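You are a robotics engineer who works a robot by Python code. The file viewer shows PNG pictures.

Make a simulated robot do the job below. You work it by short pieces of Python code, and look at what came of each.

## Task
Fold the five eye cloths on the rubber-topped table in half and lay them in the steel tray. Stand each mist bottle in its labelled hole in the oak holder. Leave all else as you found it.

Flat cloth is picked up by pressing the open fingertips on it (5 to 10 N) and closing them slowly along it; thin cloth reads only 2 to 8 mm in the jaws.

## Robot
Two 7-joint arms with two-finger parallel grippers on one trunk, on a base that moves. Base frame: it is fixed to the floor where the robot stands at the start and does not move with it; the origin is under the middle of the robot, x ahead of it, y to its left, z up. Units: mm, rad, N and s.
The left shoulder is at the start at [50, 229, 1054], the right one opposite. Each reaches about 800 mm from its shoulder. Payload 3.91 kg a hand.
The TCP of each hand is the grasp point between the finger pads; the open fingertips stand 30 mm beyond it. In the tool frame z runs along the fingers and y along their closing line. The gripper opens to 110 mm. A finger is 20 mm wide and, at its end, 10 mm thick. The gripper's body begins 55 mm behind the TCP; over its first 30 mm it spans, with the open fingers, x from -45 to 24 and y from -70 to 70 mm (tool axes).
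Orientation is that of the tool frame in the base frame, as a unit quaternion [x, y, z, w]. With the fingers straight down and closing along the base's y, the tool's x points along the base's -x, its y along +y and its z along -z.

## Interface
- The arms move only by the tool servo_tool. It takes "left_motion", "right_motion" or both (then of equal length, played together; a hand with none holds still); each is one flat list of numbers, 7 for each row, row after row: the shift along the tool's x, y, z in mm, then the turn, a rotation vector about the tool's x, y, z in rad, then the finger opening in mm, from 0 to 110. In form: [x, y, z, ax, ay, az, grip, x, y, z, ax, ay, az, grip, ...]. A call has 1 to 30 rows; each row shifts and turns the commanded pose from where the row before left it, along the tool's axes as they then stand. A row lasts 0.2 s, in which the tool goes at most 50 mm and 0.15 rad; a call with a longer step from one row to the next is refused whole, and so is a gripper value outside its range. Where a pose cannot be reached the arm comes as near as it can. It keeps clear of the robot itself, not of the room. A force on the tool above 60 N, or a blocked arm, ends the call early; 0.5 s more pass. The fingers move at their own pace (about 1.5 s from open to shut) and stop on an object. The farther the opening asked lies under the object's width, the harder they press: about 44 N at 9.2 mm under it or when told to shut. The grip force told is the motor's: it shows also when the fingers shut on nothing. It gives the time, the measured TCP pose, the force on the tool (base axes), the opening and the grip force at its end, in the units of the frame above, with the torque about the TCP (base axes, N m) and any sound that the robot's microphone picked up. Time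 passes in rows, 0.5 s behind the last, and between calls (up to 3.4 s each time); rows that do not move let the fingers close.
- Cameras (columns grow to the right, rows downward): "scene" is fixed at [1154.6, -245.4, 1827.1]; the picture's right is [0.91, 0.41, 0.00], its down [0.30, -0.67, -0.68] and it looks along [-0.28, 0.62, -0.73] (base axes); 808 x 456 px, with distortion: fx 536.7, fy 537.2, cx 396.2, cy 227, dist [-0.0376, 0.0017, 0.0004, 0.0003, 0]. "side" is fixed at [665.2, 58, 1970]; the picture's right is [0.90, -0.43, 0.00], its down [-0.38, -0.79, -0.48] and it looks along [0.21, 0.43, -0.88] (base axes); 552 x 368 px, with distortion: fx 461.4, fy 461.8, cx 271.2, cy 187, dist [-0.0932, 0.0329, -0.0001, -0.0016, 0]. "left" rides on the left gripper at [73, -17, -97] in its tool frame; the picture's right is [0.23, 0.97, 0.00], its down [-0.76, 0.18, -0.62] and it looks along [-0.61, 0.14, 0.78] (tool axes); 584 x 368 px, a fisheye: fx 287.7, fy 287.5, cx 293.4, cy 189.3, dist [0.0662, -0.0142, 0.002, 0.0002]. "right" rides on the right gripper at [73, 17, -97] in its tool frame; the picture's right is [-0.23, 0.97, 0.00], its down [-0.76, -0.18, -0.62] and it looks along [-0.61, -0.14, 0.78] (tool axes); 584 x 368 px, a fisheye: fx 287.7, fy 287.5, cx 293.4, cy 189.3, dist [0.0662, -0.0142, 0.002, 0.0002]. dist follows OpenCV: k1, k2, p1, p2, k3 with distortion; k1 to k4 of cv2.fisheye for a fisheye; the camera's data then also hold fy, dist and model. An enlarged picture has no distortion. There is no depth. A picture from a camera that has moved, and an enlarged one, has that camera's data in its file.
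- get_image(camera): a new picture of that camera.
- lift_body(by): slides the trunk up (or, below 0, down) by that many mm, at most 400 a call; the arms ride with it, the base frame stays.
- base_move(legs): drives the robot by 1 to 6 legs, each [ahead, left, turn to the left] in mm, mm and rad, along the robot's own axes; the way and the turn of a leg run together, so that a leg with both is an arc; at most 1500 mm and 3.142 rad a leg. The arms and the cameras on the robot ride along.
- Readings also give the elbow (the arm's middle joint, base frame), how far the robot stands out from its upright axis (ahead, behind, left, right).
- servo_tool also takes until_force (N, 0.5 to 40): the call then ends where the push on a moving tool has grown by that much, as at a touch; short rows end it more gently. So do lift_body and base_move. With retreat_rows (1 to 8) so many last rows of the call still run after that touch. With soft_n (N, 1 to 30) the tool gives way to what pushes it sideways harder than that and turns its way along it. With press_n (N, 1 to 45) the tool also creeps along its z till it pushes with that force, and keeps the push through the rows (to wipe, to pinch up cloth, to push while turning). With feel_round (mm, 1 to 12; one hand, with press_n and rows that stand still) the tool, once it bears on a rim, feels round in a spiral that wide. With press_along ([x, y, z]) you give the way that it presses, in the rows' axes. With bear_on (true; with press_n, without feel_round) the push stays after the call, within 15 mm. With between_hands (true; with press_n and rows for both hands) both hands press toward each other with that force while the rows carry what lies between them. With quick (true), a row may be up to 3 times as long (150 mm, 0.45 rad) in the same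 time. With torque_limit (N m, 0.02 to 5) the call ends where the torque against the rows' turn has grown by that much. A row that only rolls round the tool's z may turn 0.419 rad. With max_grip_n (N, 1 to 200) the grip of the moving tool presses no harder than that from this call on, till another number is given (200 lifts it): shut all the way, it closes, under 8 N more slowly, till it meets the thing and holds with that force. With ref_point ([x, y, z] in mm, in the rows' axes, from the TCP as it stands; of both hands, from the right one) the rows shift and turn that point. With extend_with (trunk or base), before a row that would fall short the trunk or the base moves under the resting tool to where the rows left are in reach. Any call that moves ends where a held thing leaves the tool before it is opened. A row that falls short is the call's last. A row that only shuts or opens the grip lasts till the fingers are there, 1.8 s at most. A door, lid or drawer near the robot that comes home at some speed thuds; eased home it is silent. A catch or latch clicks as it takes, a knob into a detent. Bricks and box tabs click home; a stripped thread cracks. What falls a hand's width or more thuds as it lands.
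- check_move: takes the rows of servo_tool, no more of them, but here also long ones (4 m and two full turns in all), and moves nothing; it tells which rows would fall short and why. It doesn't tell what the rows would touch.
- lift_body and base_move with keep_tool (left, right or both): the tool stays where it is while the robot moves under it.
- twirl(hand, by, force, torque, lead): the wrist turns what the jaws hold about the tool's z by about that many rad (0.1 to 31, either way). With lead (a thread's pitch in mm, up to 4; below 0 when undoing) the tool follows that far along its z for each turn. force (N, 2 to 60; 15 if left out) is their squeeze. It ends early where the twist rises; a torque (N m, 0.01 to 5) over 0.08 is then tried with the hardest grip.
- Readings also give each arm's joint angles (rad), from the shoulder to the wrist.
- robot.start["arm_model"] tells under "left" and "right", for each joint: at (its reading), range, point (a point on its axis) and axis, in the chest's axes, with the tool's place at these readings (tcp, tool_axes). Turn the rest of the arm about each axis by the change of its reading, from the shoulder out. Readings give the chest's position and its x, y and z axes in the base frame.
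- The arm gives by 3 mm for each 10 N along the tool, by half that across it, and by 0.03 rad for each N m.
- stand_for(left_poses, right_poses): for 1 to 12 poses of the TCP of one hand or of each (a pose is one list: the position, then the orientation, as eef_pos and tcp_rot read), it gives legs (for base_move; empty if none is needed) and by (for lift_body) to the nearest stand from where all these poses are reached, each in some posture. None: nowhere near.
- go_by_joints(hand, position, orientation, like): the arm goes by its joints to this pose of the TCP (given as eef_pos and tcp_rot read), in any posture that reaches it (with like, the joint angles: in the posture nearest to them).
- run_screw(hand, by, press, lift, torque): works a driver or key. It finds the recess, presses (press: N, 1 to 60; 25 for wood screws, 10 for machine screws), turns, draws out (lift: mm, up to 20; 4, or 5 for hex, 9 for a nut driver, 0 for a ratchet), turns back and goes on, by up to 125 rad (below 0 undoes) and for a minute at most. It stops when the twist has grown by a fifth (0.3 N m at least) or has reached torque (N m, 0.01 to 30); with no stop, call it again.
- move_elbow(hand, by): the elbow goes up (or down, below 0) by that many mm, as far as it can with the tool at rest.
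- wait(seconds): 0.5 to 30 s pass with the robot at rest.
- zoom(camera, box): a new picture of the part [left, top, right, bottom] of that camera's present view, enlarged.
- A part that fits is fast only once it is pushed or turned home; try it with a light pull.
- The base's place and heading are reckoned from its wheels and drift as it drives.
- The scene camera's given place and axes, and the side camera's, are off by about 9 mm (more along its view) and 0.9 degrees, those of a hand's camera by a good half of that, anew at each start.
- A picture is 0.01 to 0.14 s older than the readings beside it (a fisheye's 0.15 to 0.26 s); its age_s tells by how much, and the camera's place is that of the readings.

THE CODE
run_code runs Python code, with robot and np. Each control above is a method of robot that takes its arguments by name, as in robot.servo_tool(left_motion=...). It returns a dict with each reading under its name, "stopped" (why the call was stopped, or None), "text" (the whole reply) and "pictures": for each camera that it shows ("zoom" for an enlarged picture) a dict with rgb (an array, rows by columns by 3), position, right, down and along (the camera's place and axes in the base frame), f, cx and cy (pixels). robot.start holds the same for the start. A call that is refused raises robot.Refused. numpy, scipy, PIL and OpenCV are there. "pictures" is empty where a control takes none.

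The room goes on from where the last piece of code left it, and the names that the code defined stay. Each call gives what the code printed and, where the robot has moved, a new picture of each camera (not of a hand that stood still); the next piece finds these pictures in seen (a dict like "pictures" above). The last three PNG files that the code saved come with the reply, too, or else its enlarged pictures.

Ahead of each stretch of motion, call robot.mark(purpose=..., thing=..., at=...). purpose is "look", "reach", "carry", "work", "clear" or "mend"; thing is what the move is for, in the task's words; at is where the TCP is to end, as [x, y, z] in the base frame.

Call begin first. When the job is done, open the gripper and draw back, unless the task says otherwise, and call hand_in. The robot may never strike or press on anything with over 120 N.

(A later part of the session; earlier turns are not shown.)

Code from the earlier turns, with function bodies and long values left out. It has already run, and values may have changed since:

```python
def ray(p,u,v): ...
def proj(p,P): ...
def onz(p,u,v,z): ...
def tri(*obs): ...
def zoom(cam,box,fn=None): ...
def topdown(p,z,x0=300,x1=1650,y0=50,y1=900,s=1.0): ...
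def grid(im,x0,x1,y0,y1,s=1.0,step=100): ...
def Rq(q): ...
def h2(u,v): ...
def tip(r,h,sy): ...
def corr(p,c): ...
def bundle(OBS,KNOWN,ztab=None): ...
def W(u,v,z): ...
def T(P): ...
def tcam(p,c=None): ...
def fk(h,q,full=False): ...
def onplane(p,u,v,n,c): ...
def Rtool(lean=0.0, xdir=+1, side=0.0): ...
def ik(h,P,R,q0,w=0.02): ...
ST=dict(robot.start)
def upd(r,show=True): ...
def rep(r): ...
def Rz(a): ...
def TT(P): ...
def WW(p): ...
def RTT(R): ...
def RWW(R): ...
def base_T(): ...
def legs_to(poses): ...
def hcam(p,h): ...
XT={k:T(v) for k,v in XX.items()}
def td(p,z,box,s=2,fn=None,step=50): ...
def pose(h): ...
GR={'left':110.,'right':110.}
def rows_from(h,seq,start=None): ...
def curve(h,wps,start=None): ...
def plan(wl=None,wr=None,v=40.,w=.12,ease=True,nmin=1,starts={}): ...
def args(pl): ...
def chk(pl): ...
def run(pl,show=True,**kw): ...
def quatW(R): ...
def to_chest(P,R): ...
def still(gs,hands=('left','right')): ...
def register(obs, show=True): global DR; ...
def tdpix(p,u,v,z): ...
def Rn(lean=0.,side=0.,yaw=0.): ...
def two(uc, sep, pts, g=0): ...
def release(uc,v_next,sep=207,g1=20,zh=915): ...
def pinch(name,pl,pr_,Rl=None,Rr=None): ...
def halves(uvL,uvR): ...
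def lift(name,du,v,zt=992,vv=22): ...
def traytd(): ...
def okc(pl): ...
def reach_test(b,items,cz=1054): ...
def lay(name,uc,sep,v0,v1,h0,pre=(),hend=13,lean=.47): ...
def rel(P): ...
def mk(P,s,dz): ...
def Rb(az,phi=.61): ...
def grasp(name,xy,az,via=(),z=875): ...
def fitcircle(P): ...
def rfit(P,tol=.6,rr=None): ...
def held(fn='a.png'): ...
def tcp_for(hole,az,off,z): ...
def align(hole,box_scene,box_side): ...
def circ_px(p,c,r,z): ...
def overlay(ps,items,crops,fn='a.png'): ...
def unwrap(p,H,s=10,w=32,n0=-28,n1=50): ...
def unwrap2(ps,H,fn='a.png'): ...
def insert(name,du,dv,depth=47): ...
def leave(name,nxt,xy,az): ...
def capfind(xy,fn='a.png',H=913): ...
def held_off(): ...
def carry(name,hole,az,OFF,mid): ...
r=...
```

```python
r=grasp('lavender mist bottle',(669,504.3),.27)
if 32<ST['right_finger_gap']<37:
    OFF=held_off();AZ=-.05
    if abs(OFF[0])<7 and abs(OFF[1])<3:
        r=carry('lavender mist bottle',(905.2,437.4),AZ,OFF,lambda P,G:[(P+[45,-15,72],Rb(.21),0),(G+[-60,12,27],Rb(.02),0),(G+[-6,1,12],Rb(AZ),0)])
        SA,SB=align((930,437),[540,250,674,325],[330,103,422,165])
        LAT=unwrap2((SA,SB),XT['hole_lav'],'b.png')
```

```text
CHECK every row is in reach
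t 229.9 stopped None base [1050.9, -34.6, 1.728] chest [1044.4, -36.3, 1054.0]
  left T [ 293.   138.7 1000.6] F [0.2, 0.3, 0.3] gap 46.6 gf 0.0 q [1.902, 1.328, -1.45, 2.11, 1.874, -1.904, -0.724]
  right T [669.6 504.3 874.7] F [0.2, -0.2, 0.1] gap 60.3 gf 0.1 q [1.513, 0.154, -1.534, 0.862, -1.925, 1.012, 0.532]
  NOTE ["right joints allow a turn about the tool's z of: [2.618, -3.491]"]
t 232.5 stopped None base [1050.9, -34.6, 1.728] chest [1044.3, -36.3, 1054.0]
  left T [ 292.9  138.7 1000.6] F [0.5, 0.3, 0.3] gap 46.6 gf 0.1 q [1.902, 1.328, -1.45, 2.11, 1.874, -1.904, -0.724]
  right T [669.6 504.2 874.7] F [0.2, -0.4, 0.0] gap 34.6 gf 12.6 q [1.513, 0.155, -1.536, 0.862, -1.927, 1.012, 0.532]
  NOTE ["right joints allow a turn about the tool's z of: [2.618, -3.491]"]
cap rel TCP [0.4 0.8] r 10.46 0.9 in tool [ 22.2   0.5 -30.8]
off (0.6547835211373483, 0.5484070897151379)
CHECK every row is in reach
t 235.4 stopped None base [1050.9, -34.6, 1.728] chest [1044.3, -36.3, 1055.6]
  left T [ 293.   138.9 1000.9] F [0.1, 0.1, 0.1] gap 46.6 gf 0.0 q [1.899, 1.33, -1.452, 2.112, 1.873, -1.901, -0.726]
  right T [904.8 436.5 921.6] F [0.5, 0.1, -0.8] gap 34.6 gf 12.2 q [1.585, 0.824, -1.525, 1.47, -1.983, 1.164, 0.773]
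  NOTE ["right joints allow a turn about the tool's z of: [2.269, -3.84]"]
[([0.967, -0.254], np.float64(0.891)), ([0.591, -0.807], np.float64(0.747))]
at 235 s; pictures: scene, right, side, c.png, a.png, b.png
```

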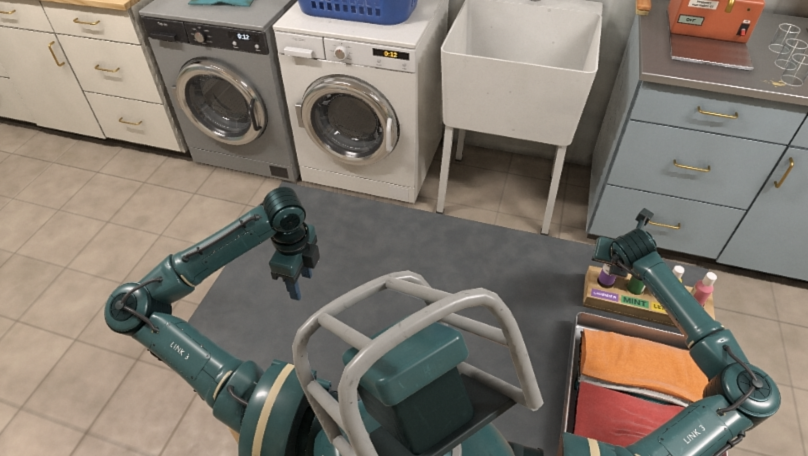

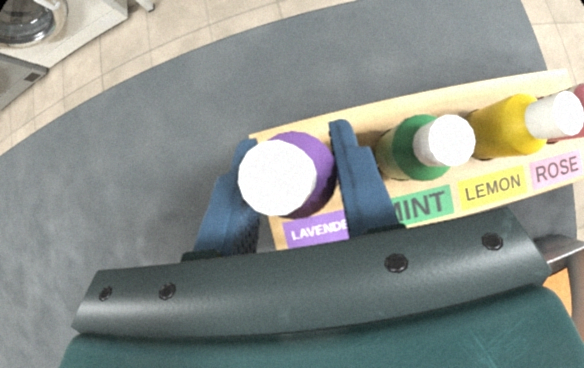

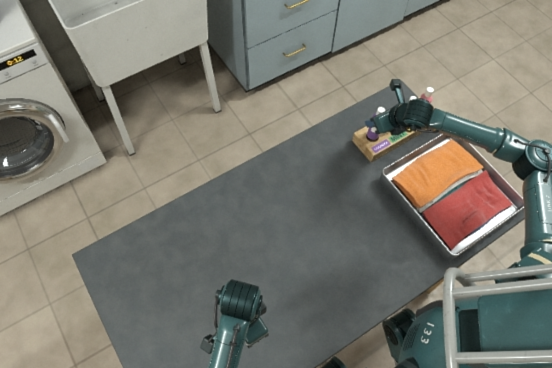

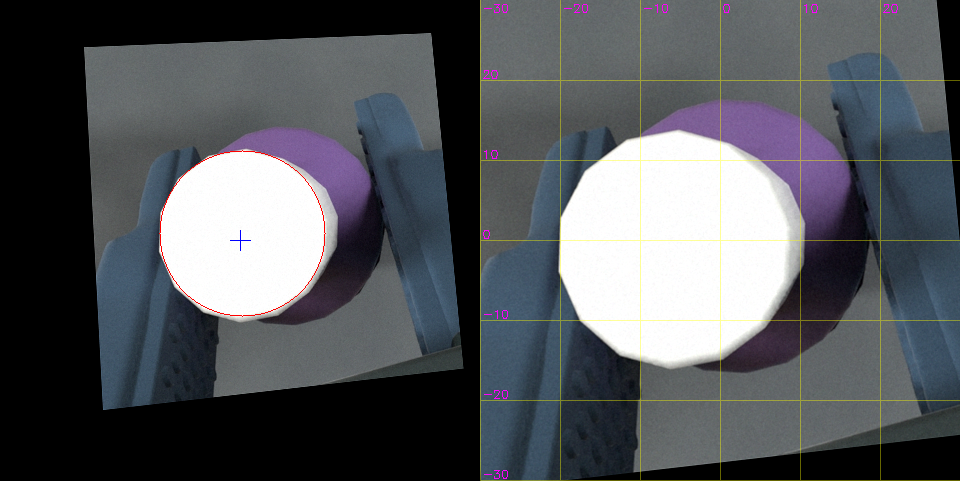

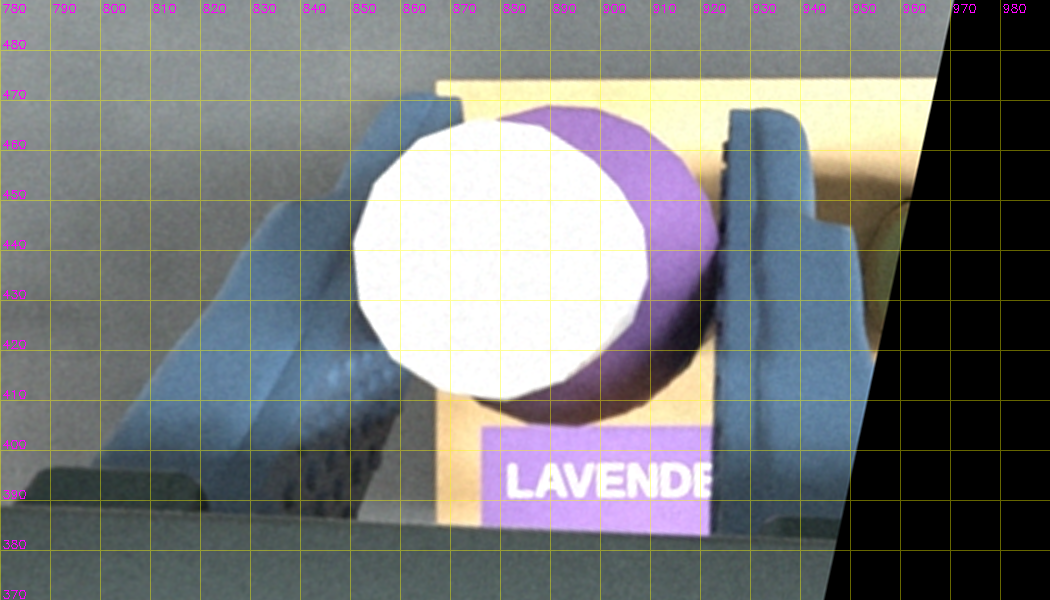

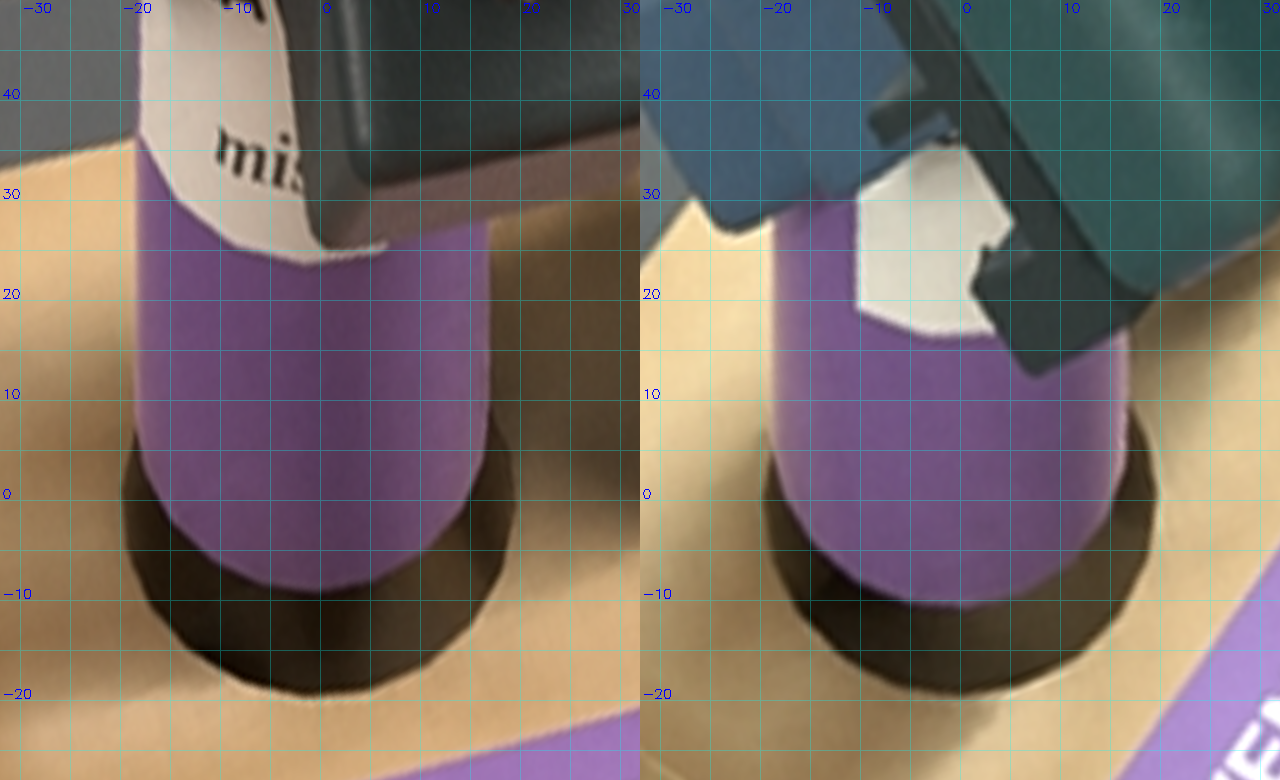

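```python
r=insert('lavender mist bottle',.3,-1.0,depth=43)
if pose('right')[0][2]<888 and r['stopped']:
    P,R=pose('right');GR['right']=52
    G=np.array([760,230,1030.])
    pl=plan(wr=[(P-45*R[:,2],R,54),(P-100*R[:,2],R,62),(G,Rb(.25,.45),80)],v=36)
    pl={'right':np.vstack([[0,0,0,0,0,0,52],pl['right']])}
    if okc(pl):
        robot.mark(purpose='clear',thing='lavender mist bottle',at=WW(G).tolist())
        r=run(pl)
ZF1=tcam(zoom('scene',[540,235,760,456],'a.png'),'scene');ZF2=tcam(zoom('side',[335,70,545,270],'b.png'),'side')
```

```text
t 238.2 stopped stopped in row 11 (right hand): the force on the tool changed by as much as was asked; the commanded pose now lies on the row's line, as far along as the tool got base [1050.9, -34.6, 1.728] chest [1044.3, -36.3, 1055.4]
  left T [ 292.9  138.6 1000.6] F [0.4, -0.4, 0.3] gap 46.6 gf 0.1 q [1.899, 1.33, -1.452, 2.112, 1.873, -1.901, -0.726]
  right T [904.6 435.7 884.2] F [0.6, -0.3, 0.6] gap 34.6 gf 12.3 q [1.52, 0.82, -1.543, 1.47, -2.033, 1.112, 0.812]
  NOTE ["right joints allow a turn about the tool's z of: [2.269, -3.84]", "stopped in row 11 (right hand): the force on the tool changed by as much as was asked; the commanded pose now lies on the row's line, as far along as the tool got"]
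went [ -0.1  -0.9 -37.4]
CHECK every row is in reach
t 241.1 stopped None base [1050.9, -34.6, 1.728] chest [1044.4, -36.4, 1056.3]
  left T [ 293.   138.7 1000.6] F [0.2, -0.1, 0.4] gap 46.6 gf 0.1 q [1.897, 1.332, -1.452, 2.114, 1.871, -1.899, -0.726]
  right T [ 760.9  229.2 1030. ] F [0.4, -0.1, 0.4] gap 78.5 gf 0.0 q [1.827, 0.803, -1.347, 2.101, -1.611, 1.609, 1.061]
  NOTE ["right joints allow a turn about the tool's z of: [1.92, -4.014]"]
at 241 s; pictures: scene, right, side, a.png, b.png
```

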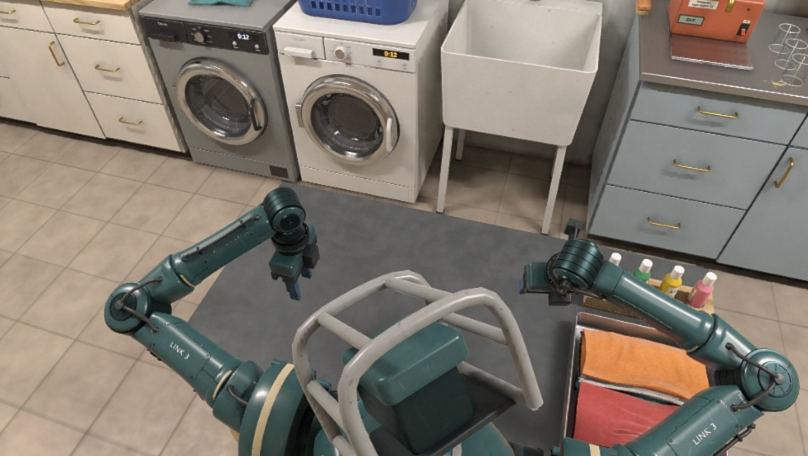

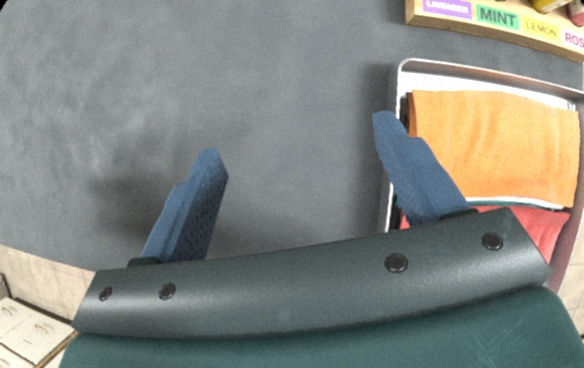

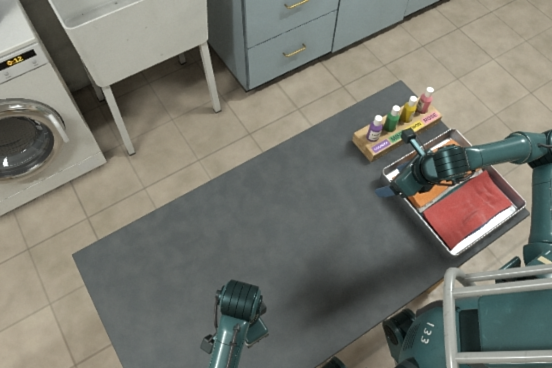

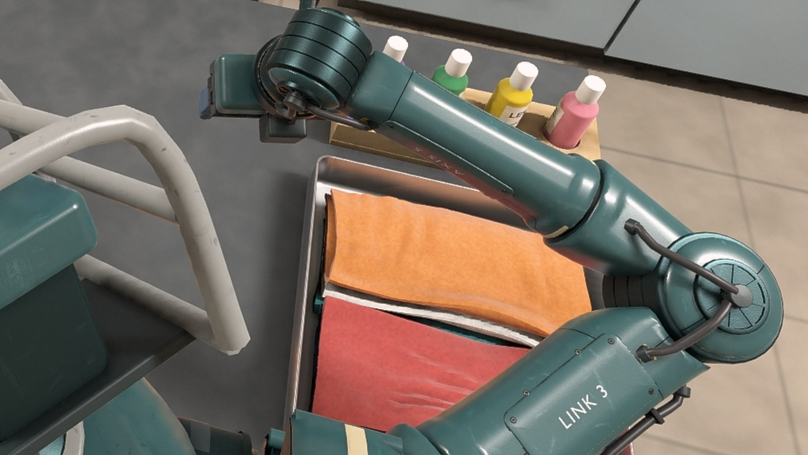

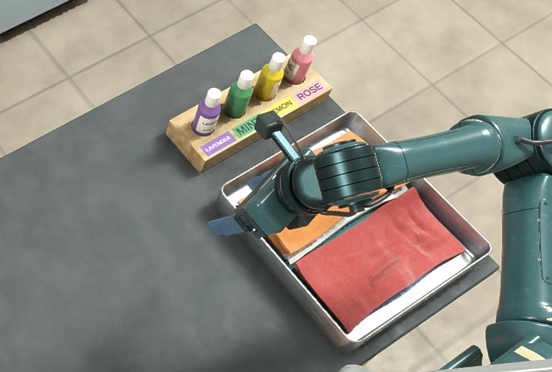

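```python
for n,a,b in(('lav',(397,43),(214,93)),('mint',(461,56),(247,75)),('lemon',(526,69),(278,57)),('rose',(595,82),(310,41))): print(n,tri((ZF1,*a),(ZF2,*b)),XT['hole_'+n])
z=zoom('side',[410,160,535,265],'a.png');zt=tcam(z,'side')
z=zoom('side',[345,75,450,165],'b.png')
z=zoom('right',[380,60,584,270],'c.png')
for uv in((293,264),(414,188),(466,251),(348,333)): print('red',onz(ZF2,*uv,820))
```

```text
lav (array([902.2, 439.3, 927.4]), [0.2, 0.2]) [903.4 439.3 835.8]
mint (array([967.9, 438.8, 928.2]), [0.2, 0.2]) [969.6 439.8 835.8]
lemon (array([1034. ,  440.8,  927. ]), [0.3, 0.3]) [1035.6  439.7  835.8]
rose (array([1099.4,  438.5,  929.6]), [1.3, 1.3]) [1102.   440.2  835.8]
red [870.8 172.  820. ]
red [1126.3  170.6  820. ]
red [1112.2   46.   820. ]
red [864.4  43.9 820. ]
at 241 s; pictures: a.png, b.png, c.png
```

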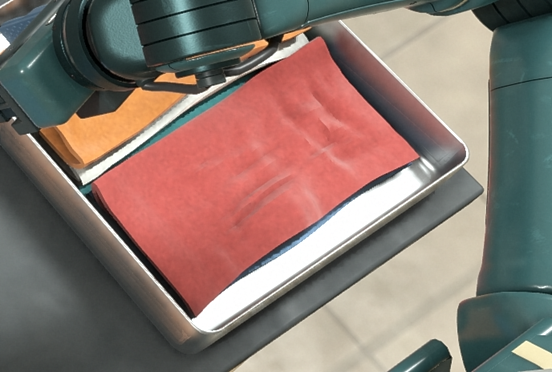

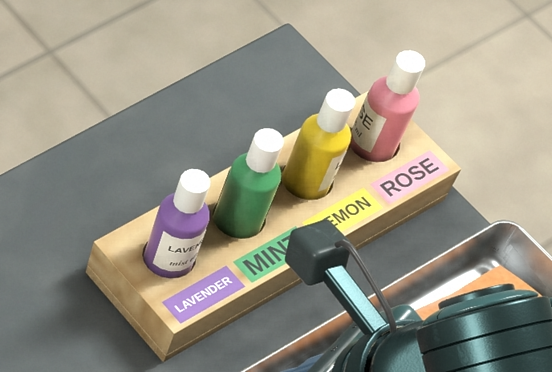

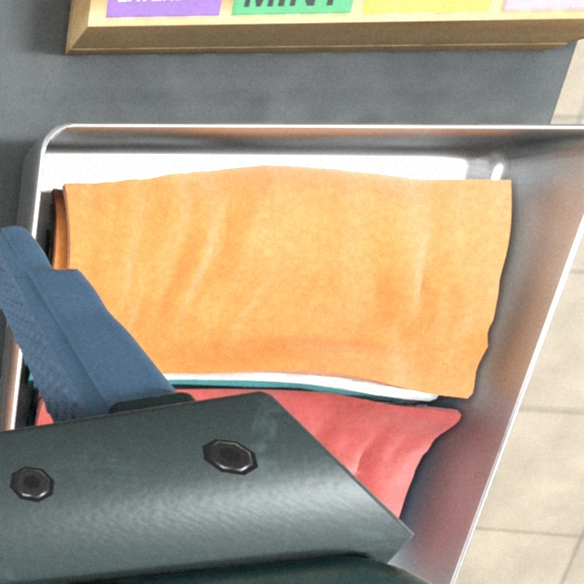

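Request:
hand_in()

```text
Handed in.
```

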